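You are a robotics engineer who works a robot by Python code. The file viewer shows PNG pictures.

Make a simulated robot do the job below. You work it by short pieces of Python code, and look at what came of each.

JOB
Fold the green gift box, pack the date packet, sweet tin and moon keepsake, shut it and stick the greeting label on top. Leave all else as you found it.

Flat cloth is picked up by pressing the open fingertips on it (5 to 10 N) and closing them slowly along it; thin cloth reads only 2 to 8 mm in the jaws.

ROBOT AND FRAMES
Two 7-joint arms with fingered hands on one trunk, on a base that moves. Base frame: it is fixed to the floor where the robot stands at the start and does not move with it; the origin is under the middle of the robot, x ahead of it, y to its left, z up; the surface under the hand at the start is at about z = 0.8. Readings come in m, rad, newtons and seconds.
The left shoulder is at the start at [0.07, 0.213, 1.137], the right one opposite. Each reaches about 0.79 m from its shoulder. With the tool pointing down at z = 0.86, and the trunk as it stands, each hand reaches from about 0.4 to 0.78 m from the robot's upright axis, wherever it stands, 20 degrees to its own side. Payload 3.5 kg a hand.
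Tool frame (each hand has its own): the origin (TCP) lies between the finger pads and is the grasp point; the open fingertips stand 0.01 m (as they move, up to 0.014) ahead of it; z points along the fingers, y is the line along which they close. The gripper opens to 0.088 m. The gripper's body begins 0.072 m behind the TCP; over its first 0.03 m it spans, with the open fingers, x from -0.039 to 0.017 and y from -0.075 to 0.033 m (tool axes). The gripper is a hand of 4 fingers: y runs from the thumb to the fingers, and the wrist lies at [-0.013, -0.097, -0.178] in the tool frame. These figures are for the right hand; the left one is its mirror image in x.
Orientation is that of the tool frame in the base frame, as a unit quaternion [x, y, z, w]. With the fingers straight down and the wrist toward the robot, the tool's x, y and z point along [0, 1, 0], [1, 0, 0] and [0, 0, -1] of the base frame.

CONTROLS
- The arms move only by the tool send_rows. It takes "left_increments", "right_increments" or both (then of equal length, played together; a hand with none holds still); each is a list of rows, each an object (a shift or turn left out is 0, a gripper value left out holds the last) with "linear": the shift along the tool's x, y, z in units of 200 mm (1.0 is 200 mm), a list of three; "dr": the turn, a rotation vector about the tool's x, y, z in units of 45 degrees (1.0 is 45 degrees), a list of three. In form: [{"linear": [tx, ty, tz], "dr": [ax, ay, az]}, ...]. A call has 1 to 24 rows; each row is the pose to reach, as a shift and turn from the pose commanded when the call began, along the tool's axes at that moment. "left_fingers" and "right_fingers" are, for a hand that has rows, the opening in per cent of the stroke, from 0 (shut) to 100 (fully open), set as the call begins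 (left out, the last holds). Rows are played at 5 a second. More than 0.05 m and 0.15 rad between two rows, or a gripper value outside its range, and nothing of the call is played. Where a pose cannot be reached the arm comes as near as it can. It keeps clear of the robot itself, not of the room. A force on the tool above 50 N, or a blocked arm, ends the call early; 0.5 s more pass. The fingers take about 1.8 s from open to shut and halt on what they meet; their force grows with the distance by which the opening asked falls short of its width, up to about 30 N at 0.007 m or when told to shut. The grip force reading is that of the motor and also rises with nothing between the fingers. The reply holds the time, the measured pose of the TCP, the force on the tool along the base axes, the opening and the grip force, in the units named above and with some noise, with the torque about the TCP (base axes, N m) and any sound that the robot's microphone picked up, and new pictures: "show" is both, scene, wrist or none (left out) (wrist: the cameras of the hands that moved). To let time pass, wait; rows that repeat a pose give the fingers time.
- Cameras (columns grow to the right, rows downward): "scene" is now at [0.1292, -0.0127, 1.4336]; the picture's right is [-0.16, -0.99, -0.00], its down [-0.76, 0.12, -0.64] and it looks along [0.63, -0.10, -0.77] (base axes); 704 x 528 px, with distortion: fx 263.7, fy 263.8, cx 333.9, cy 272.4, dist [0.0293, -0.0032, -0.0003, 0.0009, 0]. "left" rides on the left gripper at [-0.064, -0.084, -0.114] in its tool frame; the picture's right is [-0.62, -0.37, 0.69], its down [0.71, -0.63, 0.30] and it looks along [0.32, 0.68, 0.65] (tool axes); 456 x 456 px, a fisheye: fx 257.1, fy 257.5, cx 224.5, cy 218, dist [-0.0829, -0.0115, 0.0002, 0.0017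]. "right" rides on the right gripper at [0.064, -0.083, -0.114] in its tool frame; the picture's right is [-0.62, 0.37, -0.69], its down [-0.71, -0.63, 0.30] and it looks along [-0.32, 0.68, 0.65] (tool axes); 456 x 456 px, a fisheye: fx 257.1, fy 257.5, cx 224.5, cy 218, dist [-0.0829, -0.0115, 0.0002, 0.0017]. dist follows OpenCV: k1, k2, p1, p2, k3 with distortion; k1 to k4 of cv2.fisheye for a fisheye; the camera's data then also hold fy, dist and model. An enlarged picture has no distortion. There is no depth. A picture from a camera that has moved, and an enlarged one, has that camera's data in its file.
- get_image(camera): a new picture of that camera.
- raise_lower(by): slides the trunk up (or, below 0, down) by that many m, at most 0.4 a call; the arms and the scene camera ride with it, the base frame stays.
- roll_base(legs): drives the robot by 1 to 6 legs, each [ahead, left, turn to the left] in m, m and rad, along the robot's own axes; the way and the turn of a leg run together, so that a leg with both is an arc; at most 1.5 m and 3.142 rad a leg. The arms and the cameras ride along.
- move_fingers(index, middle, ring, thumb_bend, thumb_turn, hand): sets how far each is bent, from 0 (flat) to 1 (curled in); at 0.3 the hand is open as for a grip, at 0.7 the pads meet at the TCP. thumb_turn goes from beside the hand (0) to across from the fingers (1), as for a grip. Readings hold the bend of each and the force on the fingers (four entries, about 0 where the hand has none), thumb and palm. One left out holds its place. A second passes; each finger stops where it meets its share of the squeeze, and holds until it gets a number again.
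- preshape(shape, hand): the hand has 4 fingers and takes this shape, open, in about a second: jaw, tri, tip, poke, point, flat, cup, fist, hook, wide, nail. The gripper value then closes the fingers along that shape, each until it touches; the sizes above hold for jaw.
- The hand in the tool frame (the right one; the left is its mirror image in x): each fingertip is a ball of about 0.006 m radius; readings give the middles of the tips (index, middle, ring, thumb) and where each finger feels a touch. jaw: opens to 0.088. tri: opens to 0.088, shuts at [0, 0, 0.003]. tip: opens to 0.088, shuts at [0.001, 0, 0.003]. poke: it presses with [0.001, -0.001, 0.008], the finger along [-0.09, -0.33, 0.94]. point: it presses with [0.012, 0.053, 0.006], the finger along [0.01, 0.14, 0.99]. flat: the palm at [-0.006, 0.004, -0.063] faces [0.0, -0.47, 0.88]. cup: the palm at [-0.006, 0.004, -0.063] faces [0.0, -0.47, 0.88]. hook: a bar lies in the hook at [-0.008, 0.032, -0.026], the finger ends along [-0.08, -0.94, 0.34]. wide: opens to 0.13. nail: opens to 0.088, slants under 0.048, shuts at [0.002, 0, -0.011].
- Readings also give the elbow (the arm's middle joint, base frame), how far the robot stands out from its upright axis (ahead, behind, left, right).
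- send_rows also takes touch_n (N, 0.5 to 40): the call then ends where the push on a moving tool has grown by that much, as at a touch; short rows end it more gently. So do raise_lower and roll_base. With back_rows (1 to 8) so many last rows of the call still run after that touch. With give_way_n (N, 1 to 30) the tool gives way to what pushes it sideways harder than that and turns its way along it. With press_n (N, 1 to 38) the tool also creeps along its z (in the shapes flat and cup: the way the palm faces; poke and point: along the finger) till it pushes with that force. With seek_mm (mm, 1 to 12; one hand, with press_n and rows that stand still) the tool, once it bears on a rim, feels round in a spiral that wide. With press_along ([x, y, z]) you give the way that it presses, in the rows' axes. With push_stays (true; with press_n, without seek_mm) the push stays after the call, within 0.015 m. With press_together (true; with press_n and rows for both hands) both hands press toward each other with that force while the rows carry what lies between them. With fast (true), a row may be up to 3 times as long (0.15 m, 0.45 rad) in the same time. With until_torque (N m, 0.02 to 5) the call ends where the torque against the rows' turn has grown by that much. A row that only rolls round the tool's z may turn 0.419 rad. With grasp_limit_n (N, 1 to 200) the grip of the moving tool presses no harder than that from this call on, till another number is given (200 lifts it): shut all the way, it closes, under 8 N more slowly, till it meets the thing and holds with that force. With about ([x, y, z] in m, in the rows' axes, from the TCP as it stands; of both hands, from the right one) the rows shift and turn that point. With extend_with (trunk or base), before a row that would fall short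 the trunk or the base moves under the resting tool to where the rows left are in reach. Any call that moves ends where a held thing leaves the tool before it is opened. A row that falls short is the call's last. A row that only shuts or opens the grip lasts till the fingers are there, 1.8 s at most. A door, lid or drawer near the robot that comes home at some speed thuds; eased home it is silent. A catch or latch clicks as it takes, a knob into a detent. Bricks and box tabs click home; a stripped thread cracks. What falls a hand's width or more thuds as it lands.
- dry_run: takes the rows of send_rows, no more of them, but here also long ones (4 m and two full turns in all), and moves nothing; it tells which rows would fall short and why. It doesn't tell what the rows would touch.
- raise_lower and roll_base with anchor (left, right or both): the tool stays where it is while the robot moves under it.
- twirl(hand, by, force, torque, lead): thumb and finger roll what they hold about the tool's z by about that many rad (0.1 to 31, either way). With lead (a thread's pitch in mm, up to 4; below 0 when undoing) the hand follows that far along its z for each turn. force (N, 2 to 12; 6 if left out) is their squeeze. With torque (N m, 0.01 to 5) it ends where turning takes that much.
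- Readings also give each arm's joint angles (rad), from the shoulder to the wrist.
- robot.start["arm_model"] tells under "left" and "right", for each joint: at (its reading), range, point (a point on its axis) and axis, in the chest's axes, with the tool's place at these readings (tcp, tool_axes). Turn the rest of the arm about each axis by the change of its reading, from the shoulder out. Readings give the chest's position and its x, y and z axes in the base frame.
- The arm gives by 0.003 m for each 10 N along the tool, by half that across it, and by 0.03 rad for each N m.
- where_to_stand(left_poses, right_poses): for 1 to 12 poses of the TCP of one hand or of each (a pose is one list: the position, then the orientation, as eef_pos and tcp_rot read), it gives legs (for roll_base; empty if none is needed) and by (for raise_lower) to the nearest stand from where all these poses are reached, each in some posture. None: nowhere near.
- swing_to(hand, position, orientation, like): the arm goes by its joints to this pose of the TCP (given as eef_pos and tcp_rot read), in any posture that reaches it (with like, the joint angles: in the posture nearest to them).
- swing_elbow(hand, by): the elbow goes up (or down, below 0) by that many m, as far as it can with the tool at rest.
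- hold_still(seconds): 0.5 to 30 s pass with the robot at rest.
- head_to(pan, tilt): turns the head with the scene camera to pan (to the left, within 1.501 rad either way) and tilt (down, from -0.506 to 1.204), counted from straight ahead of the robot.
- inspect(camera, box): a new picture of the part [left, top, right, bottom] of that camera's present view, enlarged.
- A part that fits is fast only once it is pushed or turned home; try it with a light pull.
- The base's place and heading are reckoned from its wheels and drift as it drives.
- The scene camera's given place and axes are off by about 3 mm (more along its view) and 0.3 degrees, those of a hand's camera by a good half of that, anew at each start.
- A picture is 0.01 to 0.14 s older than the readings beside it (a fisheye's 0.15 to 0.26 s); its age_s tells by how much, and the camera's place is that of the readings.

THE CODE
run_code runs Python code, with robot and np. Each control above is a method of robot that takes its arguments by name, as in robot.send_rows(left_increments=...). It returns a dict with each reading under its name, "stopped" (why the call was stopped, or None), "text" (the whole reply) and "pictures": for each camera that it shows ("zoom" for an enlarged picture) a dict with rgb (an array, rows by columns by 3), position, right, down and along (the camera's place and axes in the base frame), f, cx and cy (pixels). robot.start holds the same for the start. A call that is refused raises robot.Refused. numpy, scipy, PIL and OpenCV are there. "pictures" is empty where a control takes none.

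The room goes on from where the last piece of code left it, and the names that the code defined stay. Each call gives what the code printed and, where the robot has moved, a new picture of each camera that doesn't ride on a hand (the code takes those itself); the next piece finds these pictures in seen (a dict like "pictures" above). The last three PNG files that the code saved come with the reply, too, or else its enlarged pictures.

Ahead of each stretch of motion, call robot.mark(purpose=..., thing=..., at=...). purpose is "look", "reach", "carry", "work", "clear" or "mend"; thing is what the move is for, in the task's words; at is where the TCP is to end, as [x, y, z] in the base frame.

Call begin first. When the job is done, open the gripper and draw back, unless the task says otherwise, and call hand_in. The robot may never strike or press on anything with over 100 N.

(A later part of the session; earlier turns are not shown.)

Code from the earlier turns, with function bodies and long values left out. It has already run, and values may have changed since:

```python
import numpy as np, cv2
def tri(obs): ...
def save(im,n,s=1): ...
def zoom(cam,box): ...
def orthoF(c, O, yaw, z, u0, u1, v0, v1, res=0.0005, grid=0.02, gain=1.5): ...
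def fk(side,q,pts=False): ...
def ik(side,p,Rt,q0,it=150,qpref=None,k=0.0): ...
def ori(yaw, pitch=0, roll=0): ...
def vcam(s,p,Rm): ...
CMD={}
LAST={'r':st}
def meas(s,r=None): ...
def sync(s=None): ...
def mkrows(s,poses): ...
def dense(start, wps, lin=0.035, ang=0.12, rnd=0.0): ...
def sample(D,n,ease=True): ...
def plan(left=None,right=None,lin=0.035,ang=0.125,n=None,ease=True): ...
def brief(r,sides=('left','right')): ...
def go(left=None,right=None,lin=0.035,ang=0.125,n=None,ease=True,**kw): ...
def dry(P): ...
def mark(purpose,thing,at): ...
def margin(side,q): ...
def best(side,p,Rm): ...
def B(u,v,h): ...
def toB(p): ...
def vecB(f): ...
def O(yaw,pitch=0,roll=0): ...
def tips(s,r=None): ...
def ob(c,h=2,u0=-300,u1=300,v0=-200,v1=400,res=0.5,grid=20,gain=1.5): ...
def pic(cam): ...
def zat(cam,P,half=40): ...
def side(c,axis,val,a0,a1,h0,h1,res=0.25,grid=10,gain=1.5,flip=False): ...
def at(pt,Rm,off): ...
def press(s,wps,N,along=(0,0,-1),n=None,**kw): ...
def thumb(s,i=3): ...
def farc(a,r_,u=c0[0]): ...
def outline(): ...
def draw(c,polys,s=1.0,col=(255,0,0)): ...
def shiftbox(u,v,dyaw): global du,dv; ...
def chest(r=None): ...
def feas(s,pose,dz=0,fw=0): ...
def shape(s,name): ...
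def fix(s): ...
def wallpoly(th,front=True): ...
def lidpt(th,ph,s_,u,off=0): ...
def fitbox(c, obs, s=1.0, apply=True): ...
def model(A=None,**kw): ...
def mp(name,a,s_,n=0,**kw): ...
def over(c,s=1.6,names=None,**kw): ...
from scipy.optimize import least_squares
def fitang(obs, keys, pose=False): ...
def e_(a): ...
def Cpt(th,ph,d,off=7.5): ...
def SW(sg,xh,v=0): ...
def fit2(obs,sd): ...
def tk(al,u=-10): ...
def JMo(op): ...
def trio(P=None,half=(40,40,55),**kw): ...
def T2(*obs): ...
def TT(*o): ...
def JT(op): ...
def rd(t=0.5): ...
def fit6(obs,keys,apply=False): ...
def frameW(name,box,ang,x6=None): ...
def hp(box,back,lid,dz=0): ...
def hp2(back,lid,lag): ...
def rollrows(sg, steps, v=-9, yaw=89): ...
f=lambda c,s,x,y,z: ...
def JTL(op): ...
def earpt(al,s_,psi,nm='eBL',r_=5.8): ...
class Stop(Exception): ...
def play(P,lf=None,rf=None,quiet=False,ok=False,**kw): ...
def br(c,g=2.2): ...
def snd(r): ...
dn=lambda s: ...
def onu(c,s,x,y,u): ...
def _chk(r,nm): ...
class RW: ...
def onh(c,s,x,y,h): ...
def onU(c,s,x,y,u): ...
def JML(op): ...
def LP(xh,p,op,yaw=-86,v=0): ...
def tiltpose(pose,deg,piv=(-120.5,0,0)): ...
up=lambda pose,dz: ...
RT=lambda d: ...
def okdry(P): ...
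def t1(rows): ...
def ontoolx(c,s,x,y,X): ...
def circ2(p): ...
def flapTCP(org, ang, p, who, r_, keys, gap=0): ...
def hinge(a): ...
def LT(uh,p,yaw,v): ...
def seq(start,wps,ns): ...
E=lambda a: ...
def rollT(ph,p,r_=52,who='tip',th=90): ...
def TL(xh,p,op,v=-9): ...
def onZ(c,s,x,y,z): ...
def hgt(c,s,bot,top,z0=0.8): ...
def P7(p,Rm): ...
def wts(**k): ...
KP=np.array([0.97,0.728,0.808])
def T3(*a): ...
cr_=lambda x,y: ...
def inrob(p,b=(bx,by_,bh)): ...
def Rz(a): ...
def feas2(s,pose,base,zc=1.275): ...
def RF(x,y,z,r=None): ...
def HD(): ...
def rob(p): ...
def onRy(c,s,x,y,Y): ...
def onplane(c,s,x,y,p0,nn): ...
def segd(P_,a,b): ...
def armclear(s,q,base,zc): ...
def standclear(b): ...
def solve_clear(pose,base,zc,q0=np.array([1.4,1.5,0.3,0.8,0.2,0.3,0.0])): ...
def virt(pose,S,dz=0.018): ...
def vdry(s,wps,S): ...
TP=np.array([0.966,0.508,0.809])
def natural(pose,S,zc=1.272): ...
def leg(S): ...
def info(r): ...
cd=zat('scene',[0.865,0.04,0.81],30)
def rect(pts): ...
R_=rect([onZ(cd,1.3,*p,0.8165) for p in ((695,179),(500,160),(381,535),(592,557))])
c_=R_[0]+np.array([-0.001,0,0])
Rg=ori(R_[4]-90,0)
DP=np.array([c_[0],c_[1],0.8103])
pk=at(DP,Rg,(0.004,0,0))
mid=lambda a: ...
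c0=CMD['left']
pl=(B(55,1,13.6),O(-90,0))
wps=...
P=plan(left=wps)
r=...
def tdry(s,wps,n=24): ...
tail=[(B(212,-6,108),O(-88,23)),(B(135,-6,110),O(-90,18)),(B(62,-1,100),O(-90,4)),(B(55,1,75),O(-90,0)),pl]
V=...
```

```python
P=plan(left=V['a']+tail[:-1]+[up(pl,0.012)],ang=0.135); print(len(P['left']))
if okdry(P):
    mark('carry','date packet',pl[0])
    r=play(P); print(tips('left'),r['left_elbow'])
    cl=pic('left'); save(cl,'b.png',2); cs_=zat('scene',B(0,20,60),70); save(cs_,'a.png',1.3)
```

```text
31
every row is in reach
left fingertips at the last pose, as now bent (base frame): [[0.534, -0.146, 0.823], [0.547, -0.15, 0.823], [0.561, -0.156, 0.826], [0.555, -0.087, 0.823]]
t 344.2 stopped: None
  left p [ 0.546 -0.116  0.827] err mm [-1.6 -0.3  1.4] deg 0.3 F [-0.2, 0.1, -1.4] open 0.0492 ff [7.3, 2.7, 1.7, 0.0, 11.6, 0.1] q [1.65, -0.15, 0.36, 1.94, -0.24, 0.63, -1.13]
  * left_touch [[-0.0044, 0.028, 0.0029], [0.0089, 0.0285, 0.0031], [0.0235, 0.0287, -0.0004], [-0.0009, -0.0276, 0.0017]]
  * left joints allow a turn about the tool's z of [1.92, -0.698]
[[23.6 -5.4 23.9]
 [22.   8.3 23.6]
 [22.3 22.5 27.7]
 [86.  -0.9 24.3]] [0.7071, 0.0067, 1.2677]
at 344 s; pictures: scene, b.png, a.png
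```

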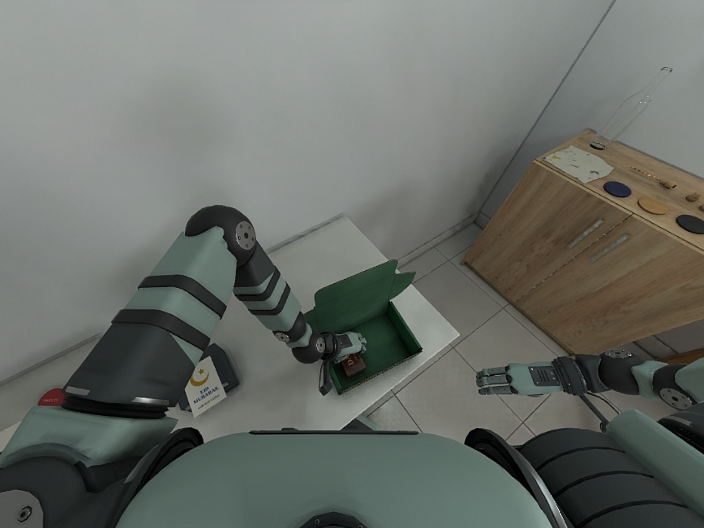

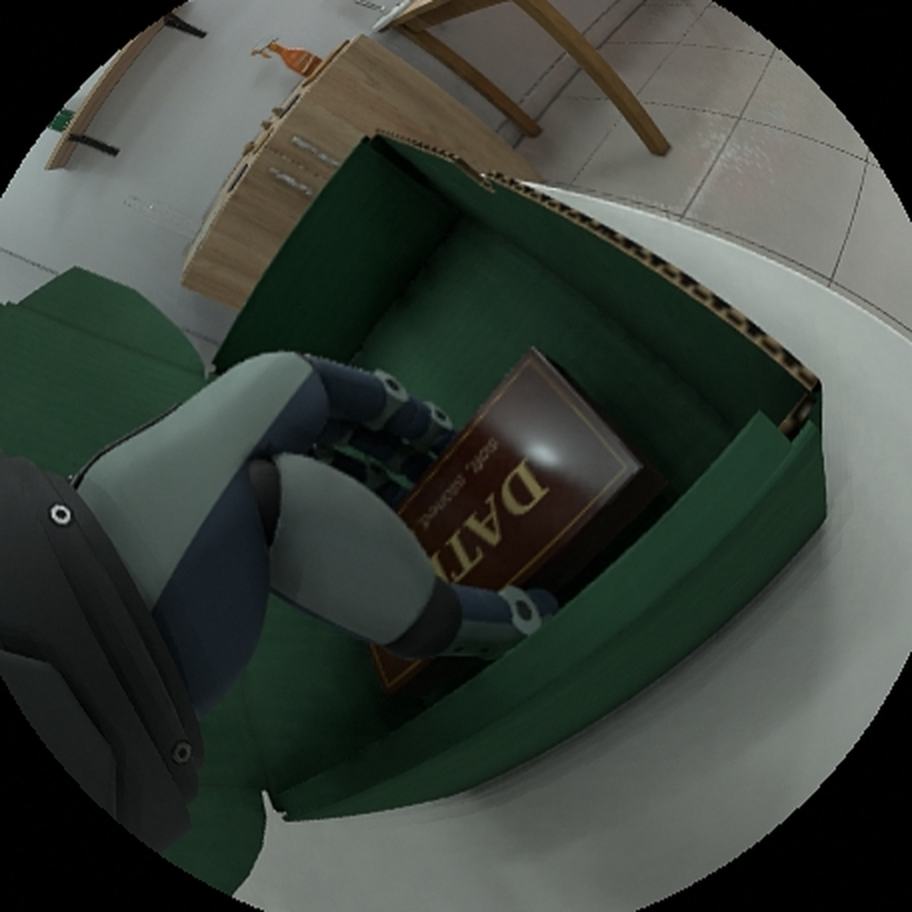

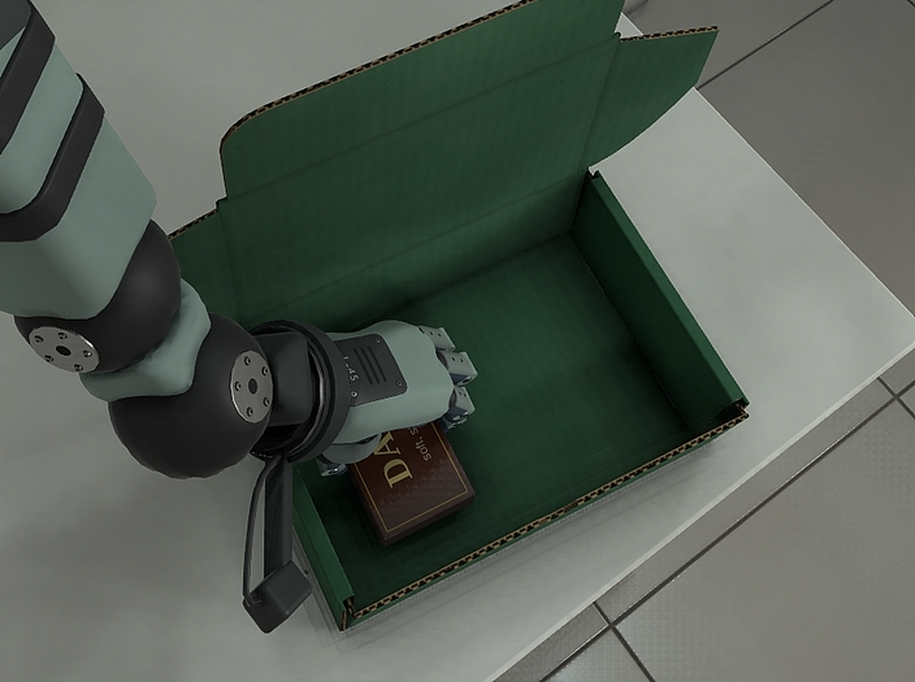

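```python
mark('carry','date packet',pl[0])
r=play({'left':seq(CMD['left'],[up(pl,-0.003)],[3])},touch_n=2.5); print(tips('left'))
fix('left'); c0=CMD['left']
via=(np.array([0.925,0.36,0.90]),ori(52,0,6))
wps=[up(c0,0.07),(B(66,-1,104),O(-90,6)),(B(135,-4,110),O(-90,18)),(B(215,0,108),O(-88,23)),(B(255,80,108),O(-82,20)),(B(300,200,120),O(-40,8)),(np.array([0.885,0.19,0.925]),ori(0,0,3)),via]
P=plan(left=wps,ang=0.135); P['left']=[c0]+P['left']; print(len(P['left']))
if okdry(P):
    mark('reach','sweet tin',via[0])
    r=play(P,lf=56)
    def nowclear():
        b=LAST['r']['robot x, y, heading']; cp=LAST['r']['chest position']
        c,Pj=armclear('left',np.array(LAST['r']['left_joint angles']),(cp[0],cp[1],np.degrees(b[2])),cp[2]); print({k:round(v*1000) for k,v in c.items()},Pj[3].round(3),LAST['r']['left_elbow'])
    nowclear()
    cl=pic('left'); save(cl,'b.png',2); cs_=zat('scene',B(0,20,60),70); save(cs_,'a.png',1.3)
```

```text
t 345.6 stopped: stopped in row 3 (left hand): the force on the tool changed by as much as was asked; the commanded pose now lies on the row's line, as far along as the tool got
  left p [ 0.547 -0.117  0.815] err mm [-0.8 -1.7  4.7] deg 0.3 F [0.0, 0.1, 0.4] open 0.0499 ff [7.1, 2.6, 1.7, 0.0, 11.7, 0.0] q [1.62, -0.16, 0.35, 1.9, -0.25, 0.63, -1.14]
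  * left_touch [[-0.005, 0.0279, 0.0036], [0.009, 0.0289, 0.003], [0.0224, 0.0283, 0.0002], [-0.0013, -0.0277, 0.0027]]
  * left joints allow a turn about the tool's z of [1.92, -0.698]
  * stopped in row 3 (left hand) the force on the tool changed by as much as was asked; the commanded pose now lies on the row's line, as far along as the tool got
[[22.4 -4.2 12.2]
 [20.9  9.5 11.9]
 [21.2 23.7 16. ]
 [84.7 -0.3 12.2]]
32
every row is in reach
left fingertips at the last pose, as now bent (base frame): [[0.947, 0.383, 0.898], [0.936, 0.392, 0.9], [0.926, 0.4, 0.904], [0.905, 0.335, 0.899]]
t 354.5 stopped: None
  left p [0.924 0.361 0.901] err mm [-1.2  1.3  1.4] deg 0.1 F [-0.1, 0.4, 0.2] open 0.0736 ff [0.0, 0.0, 0.0, 0.0, 0.0, 0.0] q [2.06, 0.62, -0.38, 1.88, 0.51, 0.22, 0.94]
  * left joints allow a turn about the tool's z of [4.538, -3.316]
{'upper': 244, 'fore': 105, 'wr': 67, 'hand': 66, 'cam': 91} [0.809 0.23  1.359] [0.8106, 0.2315, 1.3597]
at 354 s; pictures: scene, b.png, a.png
```

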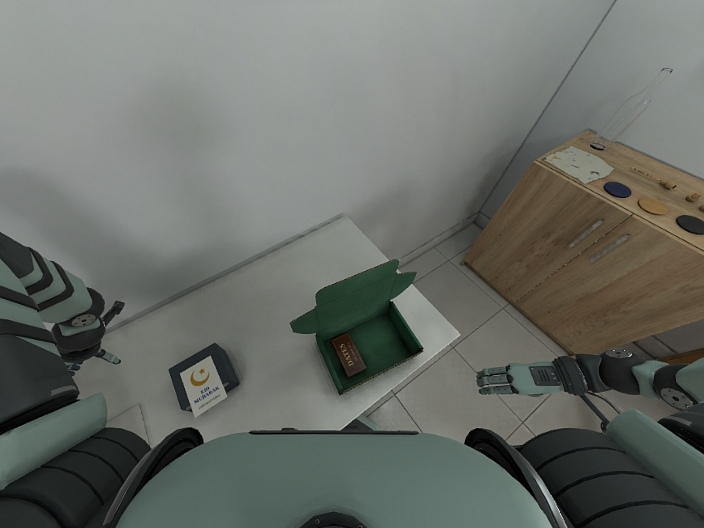

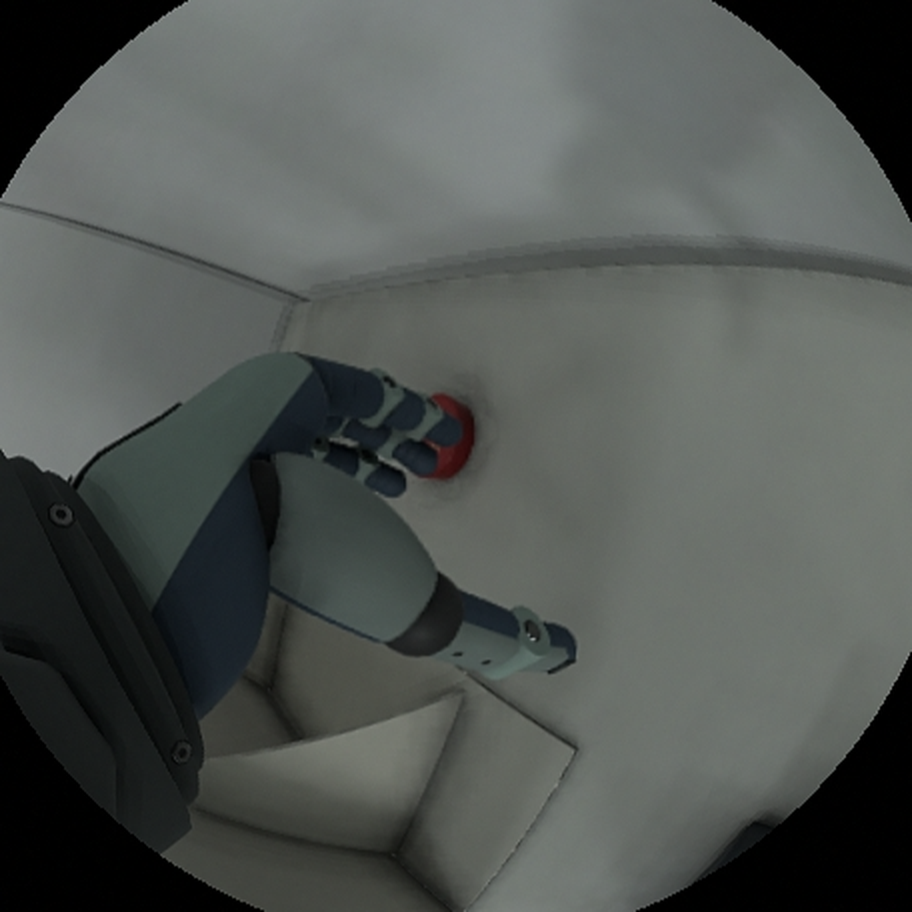

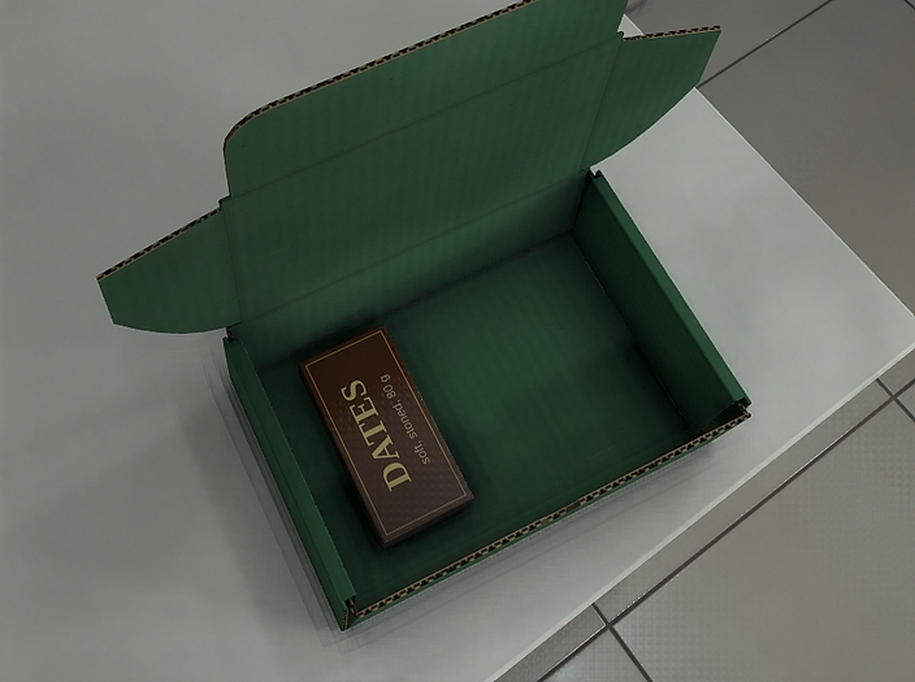

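```python
ct=zat('left',TP,40); save(ct,'a.png',2)
print('card base plate',[onZ(cl,2,*p,0.803).round(3) for p in ((577,748),(463,686),(464,908),(272,687))])
```

```text
card base plate [array([0.821, 0.359, 0.803]), array([0.823, 0.446, 0.803]), array([0.644, 0.385, 0.803]), array([0.683, 0.719, 0.803])]
at 354 s; pictures: a.png
```

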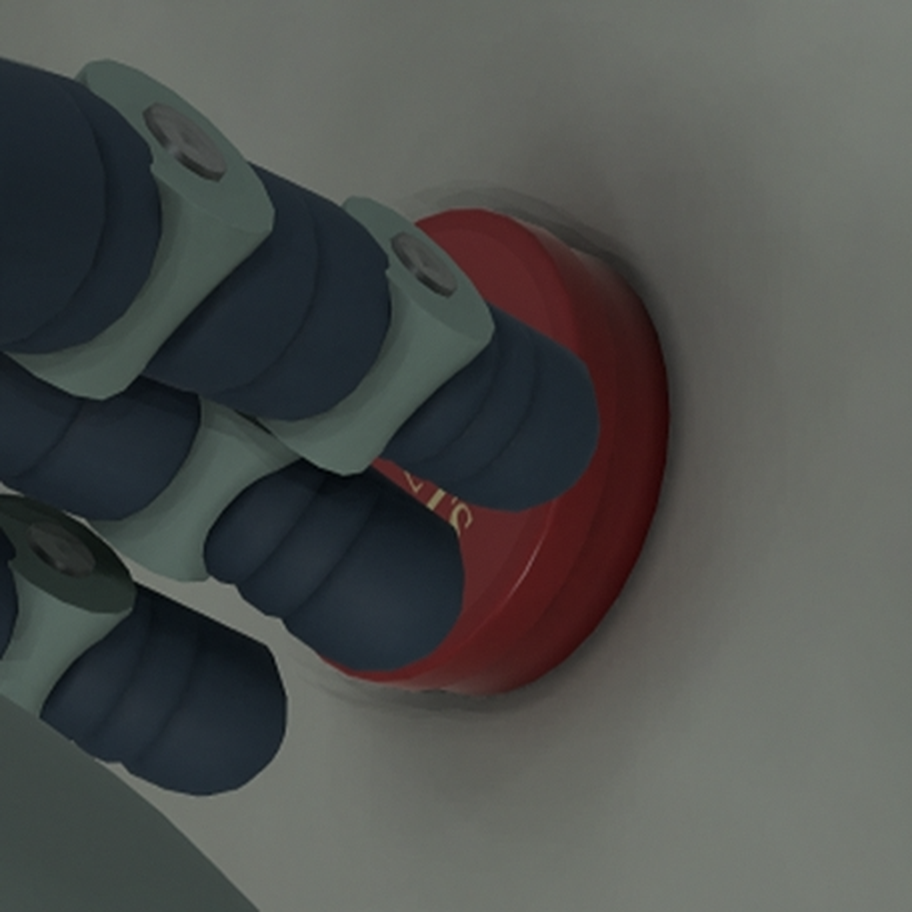

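```python
def circ(pts):
    pts=np.array(pts)[:,:2]; o=least_squares(lambda x:np.linalg.norm(pts-x[:2],axis=1)-x[2],[*pts.mean(0)+0.01,0.03]); return o.x,np.abs(o.fun).max()
print(circ([onZ(ct,2,*p,0.8015) for p in ((612,268),(645,315),(665,370),(668,430),(655,510),(625,590),(580,650),(535,683),(490,695))]))
for z in (0.813,0.815,0.817): print(z,circ([onZ(ct,2,*p,z) for p in ((420,220),(470,209),(530,228),(570,290),(545,555),(505,610),(380,680),(325,660))]))
S_=(0.336,0.125,-41.6)
for y,rr in ((60,6),(70,6),(75,3)):
    print(y,rr,solve_clear((TP,ori(y,0,rr)),S_,1.274,np.array(LAST['r']['left_joint angles'])),natural((TP,ori(y,0,rr)),S_))
```

```text
(array([0.966, 0.509, 0.027]), np.float64(0.0003168260678146108))
0.813 (array([0.967, 0.512, 0.028]), np.float64(0.0005433755877466244))
0.815 (array([0.967, 0.51 , 0.028]), np.float64(0.000537811034514963))
0.817 (array([0.966, 0.507, 0.028]), np.float64(0.0005322464797481996))
60 6 (np.float64(0.0), {'upper': 117, 'fore': 47, 'wr': 75, 'hand': 107, 'cam': 160}, [1.52, 0.99, -0.12, 1.17, 0.36, 0.02, 0.72], array([0.811, 0.322, 1.238])) (0.93, 47, [0.799, 0.356, 1.238])
70 6 (np.float64(0.0), {'upper': 110, 'fore': 53, 'wr': 89, 'hand': 121, 'cam': 169}, [1.46, 0.94, -0.12, 1.08, 0.4, -0.14, 0.89], array([0.813, 0.309, 1.227])) (0.9, 53, [0.806, 0.333, 1.228])
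75 3 (np.float64(0.0), {'upper': 110, 'fore': 53, 'wr': 89, 'hand': 121, 'cam': 168}, [1.46, 0.95, -0.1, 1.09, 0.41, -0.15, 0.98], array([0.812, 0.311, 1.228])) (0.9, 53, [0.806, 0.334, 1.228])
at 354 s; pictures: none, as the robot has not moved
```

```python
TP=np.array([0.9665,0.5093,0.8103]); tn=at(TP,ori(68,0,3),(0.002,0,0))
P=plan(left=[(tn[0]+np.array([-0.006,-0.02,0.052]),ori(66,0,4)),up(tn,0.025),tn])
if okdry(P):
    mark('reach','sweet tin',tn[0])
    r=play(P,lf=60); nowclear(); print(tips('left')[:,2])
    cl=pic('left'); save(cl,'b.png',2); ck2=zat('left',KP,45); save(ck2,'a.png',2)
```

```text
every row is in reach
left fingertips at the last pose, as now bent (base frame): [[0.987, 0.547, 0.809], [0.974, 0.552, 0.809], [0.962, 0.558, 0.814], [0.951, 0.469, 0.809]]
t 356.9 stopped: None
  left p [0.967 0.51  0.814] err mm [-1.9  1.4  3.5] deg 0.3 F [0.2, 0.4, 0.2] open 0.0784 ff [0.1, 0.0, 0.0, 0.0, 0.1, 0.1] q [1.54, 0.95, -0.21, 1.17, 0.33, -0.05, 0.92]
  * left joints allow a turn about the tool's z of [1.571, -0.873]
{'upper': 121, 'fore': 52, 'wr': 78, 'hand': 108, 'cam': 158} [0.814 0.314 1.24 ] [0.8135, 0.3118, 1.2382]
[10.5 10.7 15.9 10.6]
at 357 s; pictures: scene, b.png, a.png
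```

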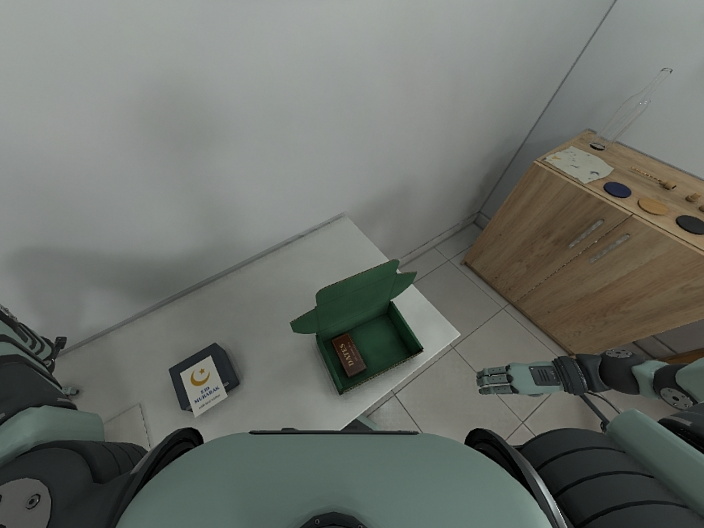

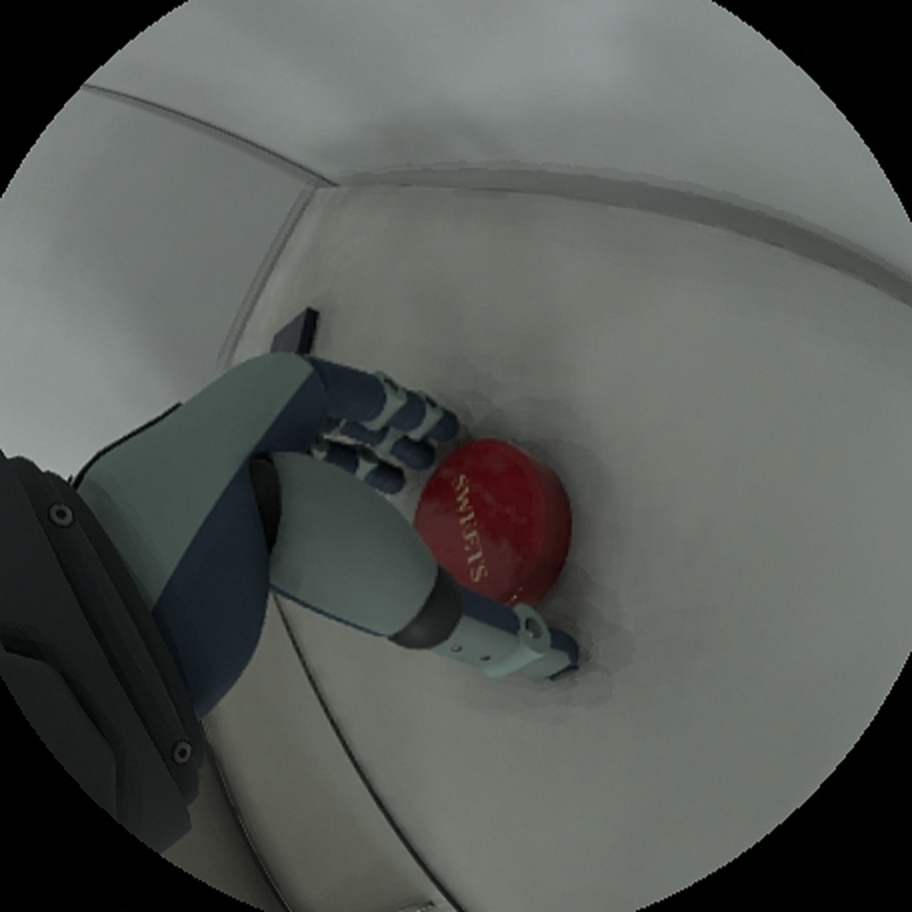

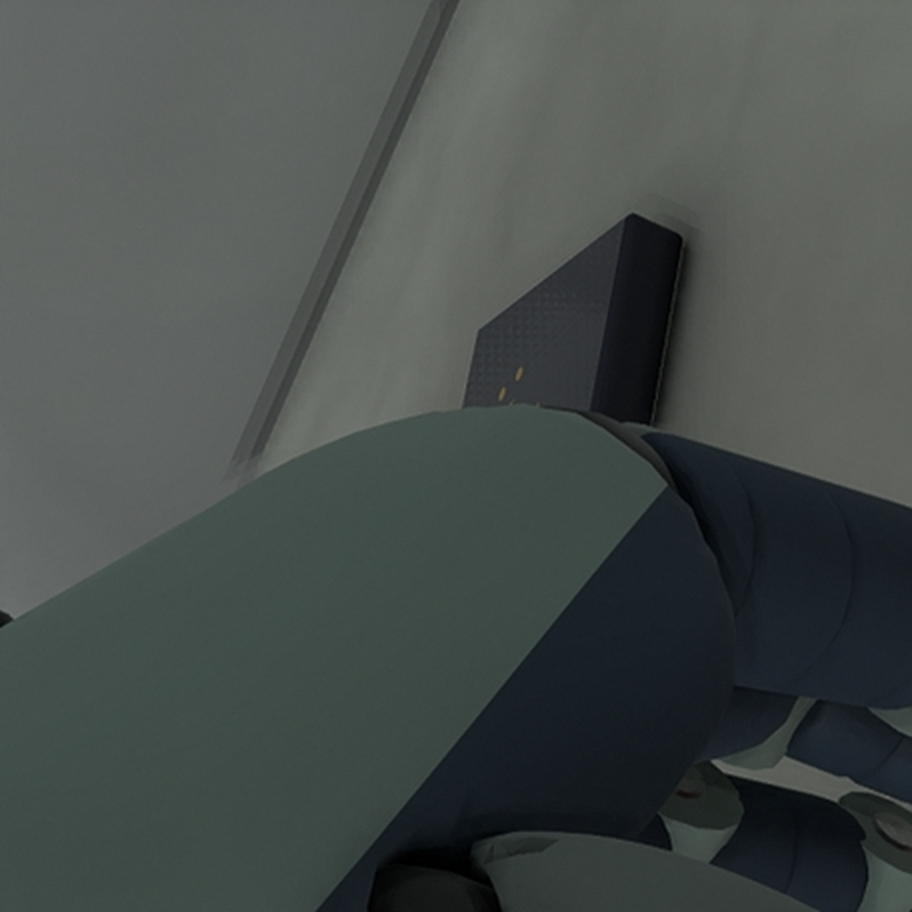

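```python
print('keepsake',hgt(ck2,2,(683,237),(632,212)),[onZ(ck2,2,*p,0.809).round(4) for p in ((632,212),(478,331),(592,405))])
c0=up(CMD['left'],-0.0022)
mark('reach','sweet tin',c0[0])
r=play({'left':[c0]},lf=0,grasp_limit_n=12); print(tips('left')[:,2]); hg=toB(meas('left')[0])[2]
tl=at(B(-42,-30,hg+2.8),O(-84,0,3),(0.002,0,0))
wps=[up(c0,0.035),(np.array([0.935,0.38,0.895]),ori(52,0,5)),(np.array([0.885,0.19,0.925]),ori(0,0,3)),(B(300,200,120),O(-40,8)),(B(255,80,108),O(-82,20)),(B(212,-2,108),O(-88,23)),(B(120,-12,110),O(-88,18)),(B(-10,-26,102),O(-86,6,2)),up(tl,0.06),up(tl,0.007)]
P=plan(left=wps,ang=0.135); print(len(P['left']))
if 0.043<r['left_opening']<0.06 and okdry(P):
    mark('carry','sweet tin',tl[0])
    r=play(P); print(tips('left'),r['left_elbow'])
    cl=pic('left'); save(cl,'b.png',2); cs_=zat('scene',B(0,20,60),70); save(cs_,'a.png',1.3)
```

```text
keepsake (array([1.017, 0.727, 0.8  ]), np.float64(0.00880000000000003), np.float64(0.00020009163938905527)) [array([1.017, 0.726, 0.809]), array([0.99 , 0.774, 0.809]), array([0.989, 0.711, 0.809])]
t 357.6 stopped: None
  left p [0.968 0.509 0.811] err mm [-0.9  0.5  3.4] deg 0.3 F [-0.7, 0.4, -0.6] open 0.0675 ff [0.0, 0.0, 0.1, 0.1, 0.0, 0.1] q [1.53, 0.95, -0.2, 1.16, 0.33, -0.05, 0.92]
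  * left joints allow a turn about the tool's z of [1.571, -0.873]
[ 7.4  8.4 12.3  7.7]
38
at 358 s; pictures: scene
```

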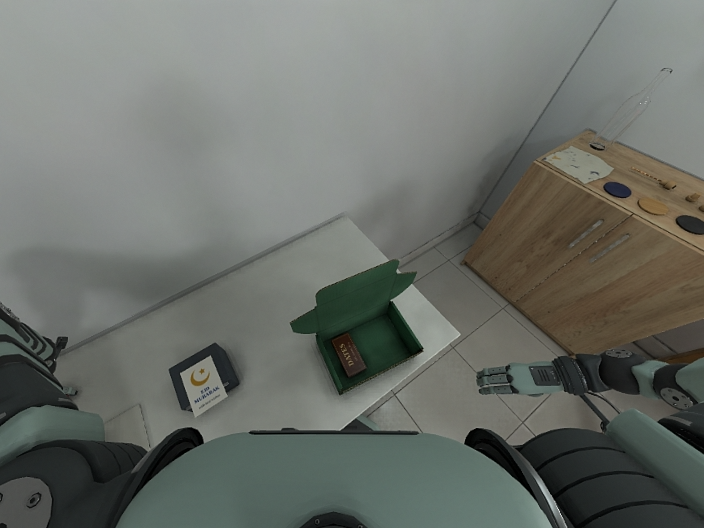

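```python
r=rd(); brief(r,['left']); hg=toB(meas('left')[0])[2]; print(hg)
if 0.043<r['left_opening']<0.06 and r['left_finger forces'][4]>5 and okdry(P):
    mark('carry','sweet tin',tl[0])
    r=play(P); print(tips('left'),r['left_elbow'])
    cl=pic('left'); save(cl,'b.png',2); cs_=zat('scene',B(0,20,60),70); save(cs_,'a.png',1.3)
```

```text
t 358.6 stopped: None
  left p [0.968 0.509 0.811] err mm [-0.8  0.5  3.4] deg 0.3 F [-0.1, 0.8, 0.6] open 0.0511 ff [2.8, 1.9, 0.1, 0.0, 4.6, 0.0] q [1.53, 0.95, -0.2, 1.16, 0.33, -0.05, 0.92]
  * left_mean force [0.28, -0.02, -0.09]
  * left_touch [[-0.0052, 0.0262, 0.0034], [0.0077, 0.0259, 0.0035], None, [0.0004, -0.0292, 0.0018]]
  * right_mean force [-0.41, 0.16, 0.35]
11.399999999999967
at 359 s; pictures: scene
```

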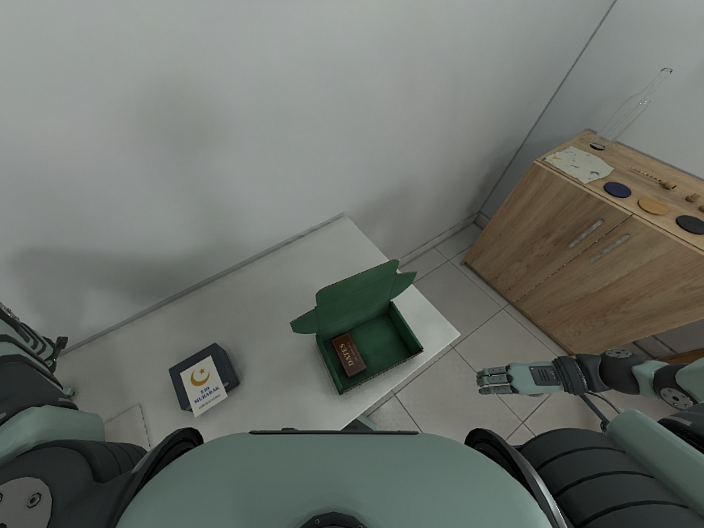

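```python
if okdry(P):
    mark('carry','sweet tin',tl[0])
    r=play(P); print(tips('left'),r['left_elbow'])
    cl=pic('left'); save(cl,'b.png',2); cs_=zat('scene',B(0,20,60),70); save(cs_,'a.png',1.3)
```

```text
every row is in reach
left fingertips at the last pose, as now bent (base frame): [[0.479, -0.228, 0.816], [0.493, -0.231, 0.817], [0.507, -0.228, 0.821], [0.495, -0.167, 0.817]]
t 368.6 stopped: None
  left p [ 0.488 -0.2    0.822] err mm [ 0.3 -0.4  0.4] deg 0.4 F [-0.5, 0.5, -1.0] open 0.0478 ff [6.2, 4.8, 0.7, 0.0, 11.2, 0.0] q [1.41, -0.19, 0.82, 1.65, 0.34, 0.66, -1.01]
  * left_touch [[-0.0047, 0.0259, 0.0032], [0.0085, 0.0262, 0.0026], [0.0201, 0.0201, 0.0], [0.0011, -0.0275, 0.0014]]
  * left joints allow a turn about the tool's z of [1.571, -0.873]
[[-71.3 -33.8  17.9]
 [-71.  -18.9  19.3]
 [-63.7  -6.   22.5]
 [-10.5 -35.1  17.9]] [0.6904, -0.0017, 1.2078]
at 369 s; pictures: scene, b.png, a.png
```

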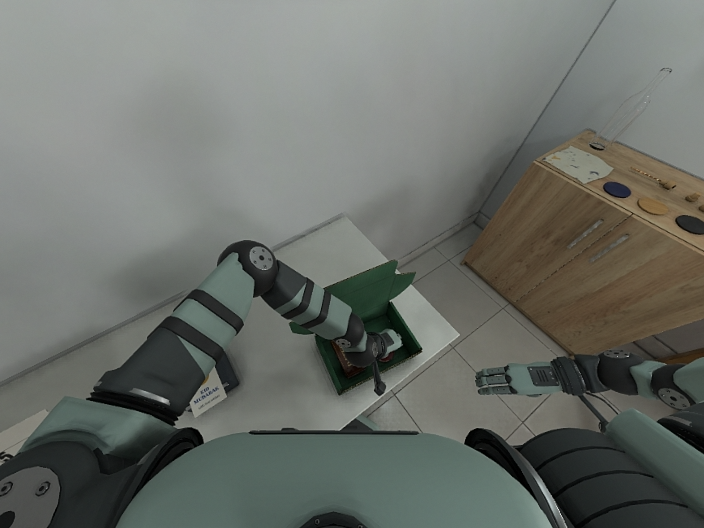

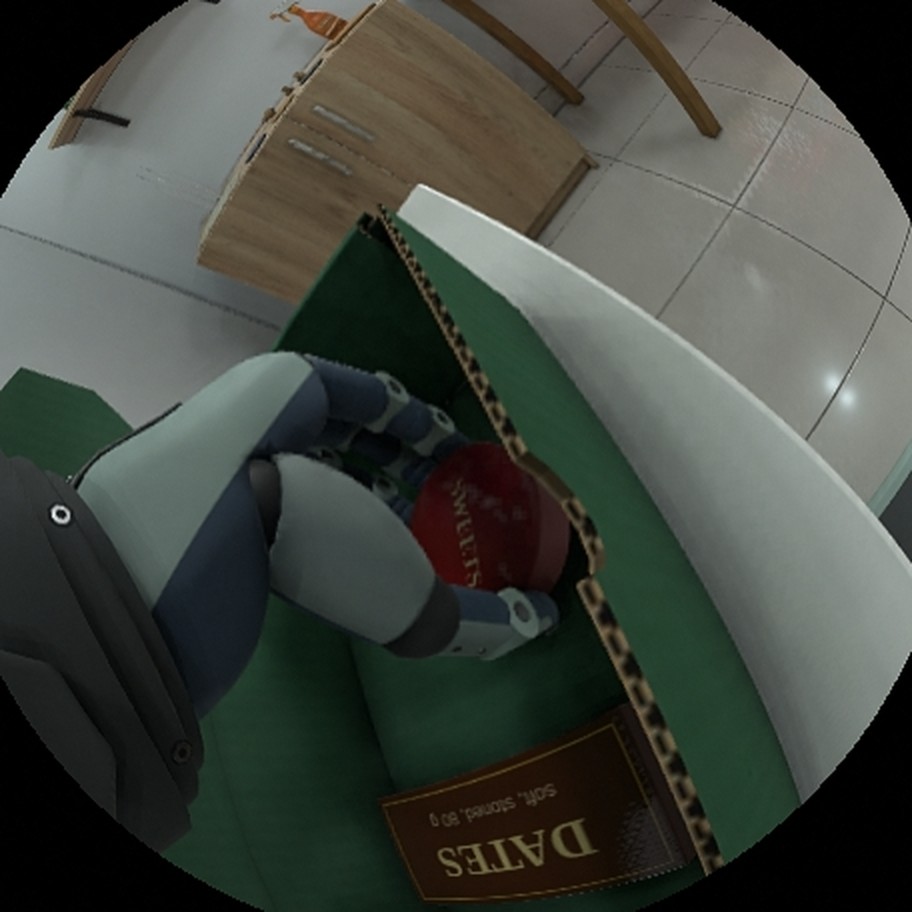

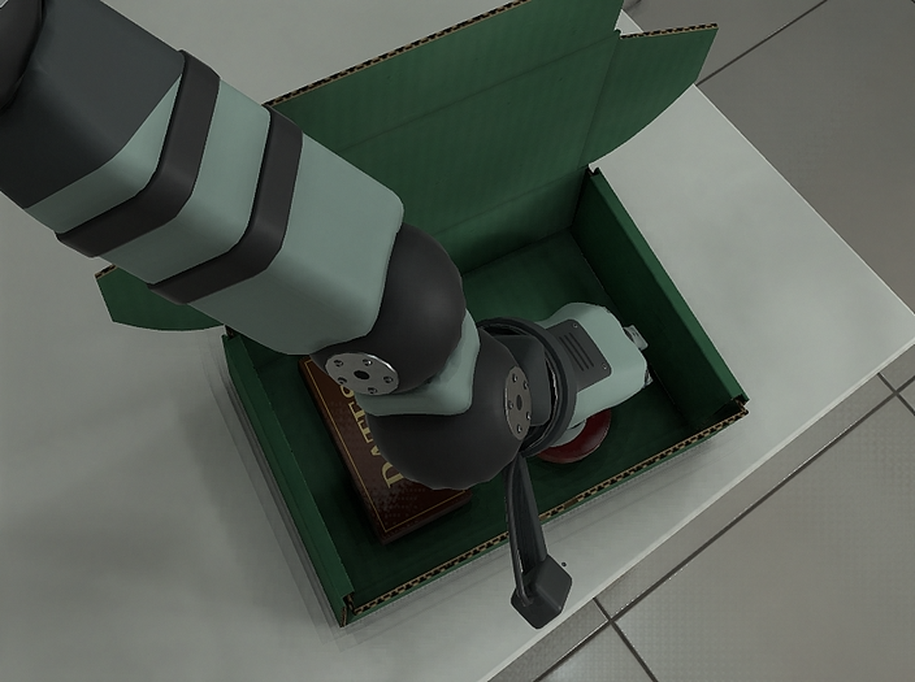

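```python
mark('carry','sweet tin',tl[0])
r=play({'left':seq(CMD['left'],[up(tl,-0.003)],[2])},touch_n=2.5); print(tips('left')[:,2])
fix('left'); c0=CMD['left']
via=(np.array([0.835,0.17,0.93]),ori(-5,0,8))
wps=[up(c0,0.07),(B(-10,-26,104),O(-86,6,2)),(B(120,-12,110),O(-88,18)),(B(215,0,108),O(-88,23)),(B(258,80,112),O(-80,20)),(B(320,160,125),O(-40,8,4)),via]
P=plan(left=wps,ang=0.135); P['left']=[c0]+P['left']; print(len(P['left']))
if okdry(P):
    mark('reach','moon keepsake',via[0])
    r=play(P,lf=55); nowclear()
    cs_=zat('scene',B(0,20,60),70); save(cs_,'a.png',1.3); cl=pic('left'); save(cl,'b.png',2)
KC=np.array([0.970,0.7315,0.809])
for b in ((0.425,0.138,-35),(0.44,0.138,-33),(0.448,0.138,-28),(0.455,0.138,-24),(0.435,0.138,-40)):
    print(b,np.round(standclear(b),3))
    for roll in (22,30):
        print('   ',roll,solve_clear(at(KC,ori(29.4,0,roll),(0.003,0,0)),b,1.274,np.array([1.3,1.1,-0.1,0.85,0.1,0.1,0.0])))
```

```text
t 369.7 stopped: stopped in row 2 (left hand): the force on the tool changed by as much as was asked; the commanded pose now lies on the row's line, as far along as the tool got
  left p [ 0.488 -0.199  0.813] err mm [ 0.1 -0.   1.7] deg 0.4 F [0.6, 0.4, 0.4] open 0.048 ff [6.8, 4.6, 0.7, 0.0, 11.7, 0.0] q [1.4, -0.2, 0.8, 1.63, 0.32, 0.66, -1.02]
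  * left_touch [[-0.0054, 0.0255, 0.003], [0.0091, 0.0265, 0.003], [0.02, 0.0201, 0.0012], [0.0009, -0.0287, 0.0017]]
  * left joints allow a turn about the tool's z of [1.396, -0.873]
  * stopped in row 2 (left hand) the force on the tool changed by as much as was asked; the commanded pose now lies on the row's line, as far along as the tool got
[ 9.2 10.6 13.8  9.2]
27
every row is in reach
left fingertips at the last pose, as now bent (base frame): [[0.865, 0.162, 0.927], [0.867, 0.176, 0.929], [0.862, 0.19, 0.934], [0.805, 0.173, 0.927]]
t 377.9 stopped: None
  left p [0.837 0.169 0.93 ] err mm [ 2.2 -1.3  0.2] deg 0.2 F [-0.3, 0.1, 0.0] open 0.0718 ff [0.0, 0.0, 0.1, 0.0, 0.1, 0.0] q [2.09, 0.41, 0.03, 2.36, 0.71, 0.82, 0.57]
  * left joints allow a turn about the tool's z of [0.0, -3.491]
{'upper': 275, 'fore': 204, 'wr': 156, 'hand': 150, 'cam': 168} [0.792 0.163 1.385] [0.7931, 0.1623, 1.3869]
(0.425, 0.138, -35) [0.047 0.112 0.023]
    22 (np.float64(0.0), {'upper': 57, 'fore': 20, 'wr': 45, 'hand': 83, 'cam': 141}, [0.99, 1.07, -0.29, 0.84, -0.21, 0.18, 0.36], array([0.834, 0.433, 1.177]))
    30 (np.float64(0.0), {'upper': 63, 'fore': 27, 'wr': 64, 'hand': 99, 'cam': 153}, [1.05, 1.09, -0.1, 0.86, 0.04, 0.14, 0.11], array([0.837, 0.431, 1.182]))
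(0.44, 0.138, -33) [0.036 0.113 0.021]
    22 (np.float64(0.0), {'upper': 63, 'fore': 30, 'wr': 51, 'hand': 83, 'cam': 141}, [1.05, 0.97, -0.46, 0.93, -0.23, 0.26, 0.46], array([0.852, 0.425, 1.175]))
    30 (np.float64(0.0), {'upper': 70, 'fore': 38, 'wr': 68, 'hand': 99, 'cam': 153}, [1.11, 0.99, -0.31, 0.95, -0.01, 0.2, 0.25], array([0.857, 0.421, 1.181]))
(0.448, 0.138, -28) [0.035 0.122 0.02 ]
    22 (np.float64(0.0), {'upper': 67, 'fore': 32, 'wr': 52, 'hand': 83, 'cam': 141}, [1.15, 0.86, -0.56, 0.99, -0.21, 0.28, 0.47], array([0.855, 0.427, 1.178]))
    30 (np.float64(0.0), {'upper': 74, 'fore': 40, 'wr': 68, 'hand': 99, 'cam': 153}, [1.2, 0.86, -0.41, 1.0, 0.01, 0.21, 0.29], array([0.859, 0.423, 1.184]))
(0.455, 0.138, -24) [0.034 0.129 0.019]
    22 (np.float64(0.0), {'upper': 69, 'fore': 33, 'wr': 52, 'hand': 83, 'cam': 141}, [1.21, 0.76, -0.61, 1.03, -0.2, 0.28, 0.48], array([0.857, 0.428, 1.18 ]))
    30 (np.float64(0.0), {'upper': 76, 'fore': 40, 'wr': 69, 'hand': 99, 'cam': 153}, [1.25, 0.77, -0.45, 1.03, 0.03, 0.21, 0.3], array([0.86 , 0.426, 1.186]))
(0.435, 0.138, -40) [0.03  0.103 0.022]
    22 (np.float64(0.0), {'upper': 57, 'fore': 27, 'wr': 49, 'hand': 83, 'cam': 141}, [0.8, 1.13, -0.19, 0.84, -0.26, 0.24, 0.42], array([0.848, 0.422, 1.17 ]))
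    30 (np.float64(0.0), {'upper': 66, 'fore': 36, 'wr': 67, 'hand': 99, 'cam': 153}, [0.89, 1.15, -0.07, 0.88, -0.04, 0.19, 0.21], array([0.854, 0.417, 1.177]))
at 378 s; pictures: scene, a.png, b.png
```

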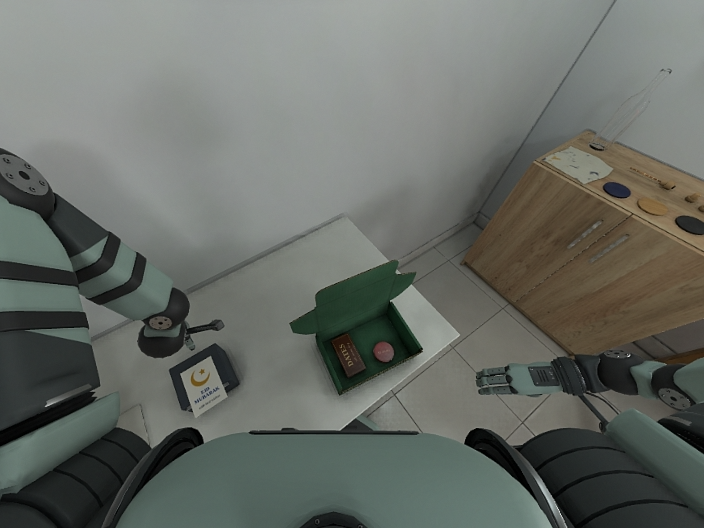

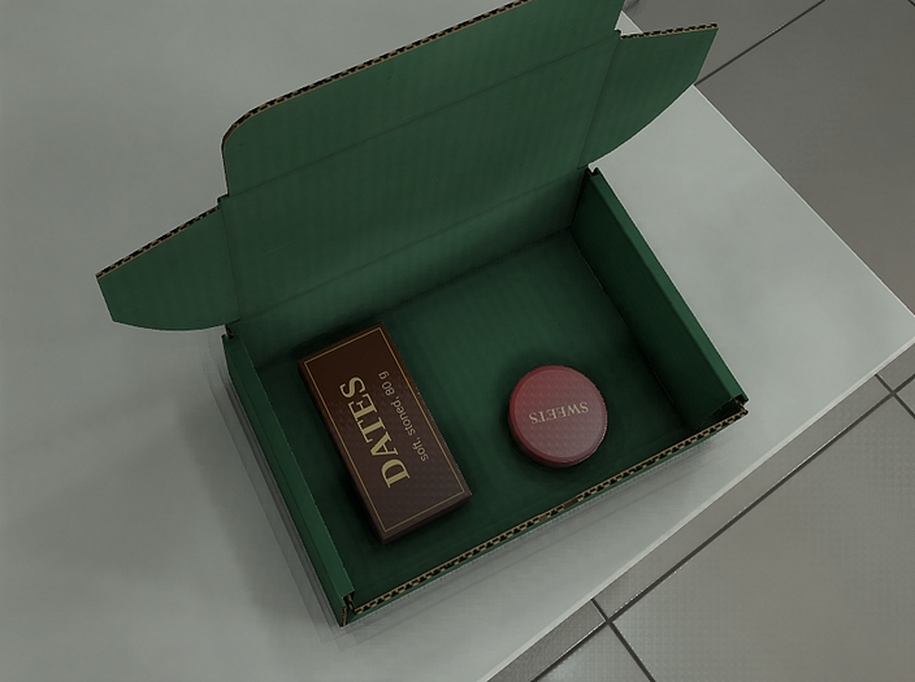

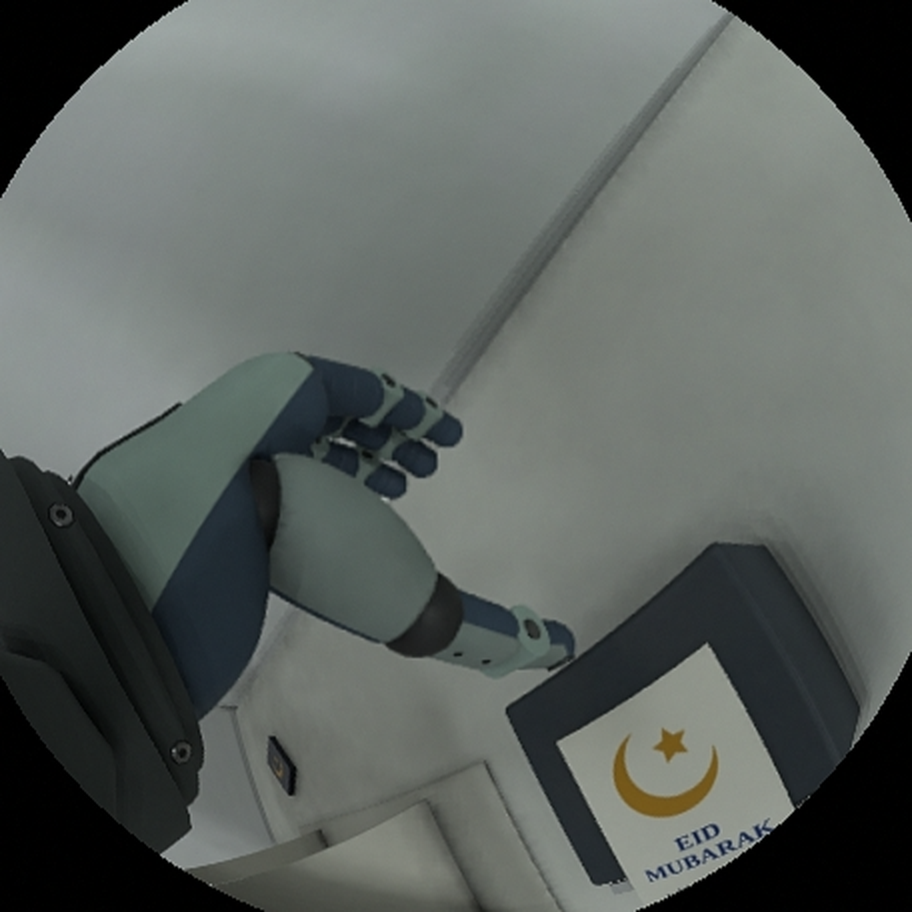

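```python
ck3=zat('left',KC,20); save(ck3,'a.png',2)
SA=(0.440,0.134,-30); print(leg(SA),np.round(standclear(SA),3))
mark('reach','moon keepsake',[0.921,0.278,0.93])
r=info(robot.roll_base(legs=[leg(SA)])); sync(); nowclear()
cl=pic('left'); save(cl,'b.png',2); ck4=zat('left',KC,30); save(ck4,'c.png',2)
```

```text
[0.0793, 0.0681, 0.2024] [0.04  0.123 0.025]
{} 379.7 None [0.4381, 0.1396, -0.525] [0.4416, 0.1355, 1.2739] [-0.838, 0.002] [0.9226, 0.2777, 0.9299] [0.4591, -0.2601, 0.9494]
{'upper': 218, 'fore': 128, 'wr': 72, 'hand': 71, 'cam': 96} [0.881 0.263 1.385] [0.8816, 0.2625, 1.3862]
at 380 s; pictures: scene, a.png, b.png, c.png
```

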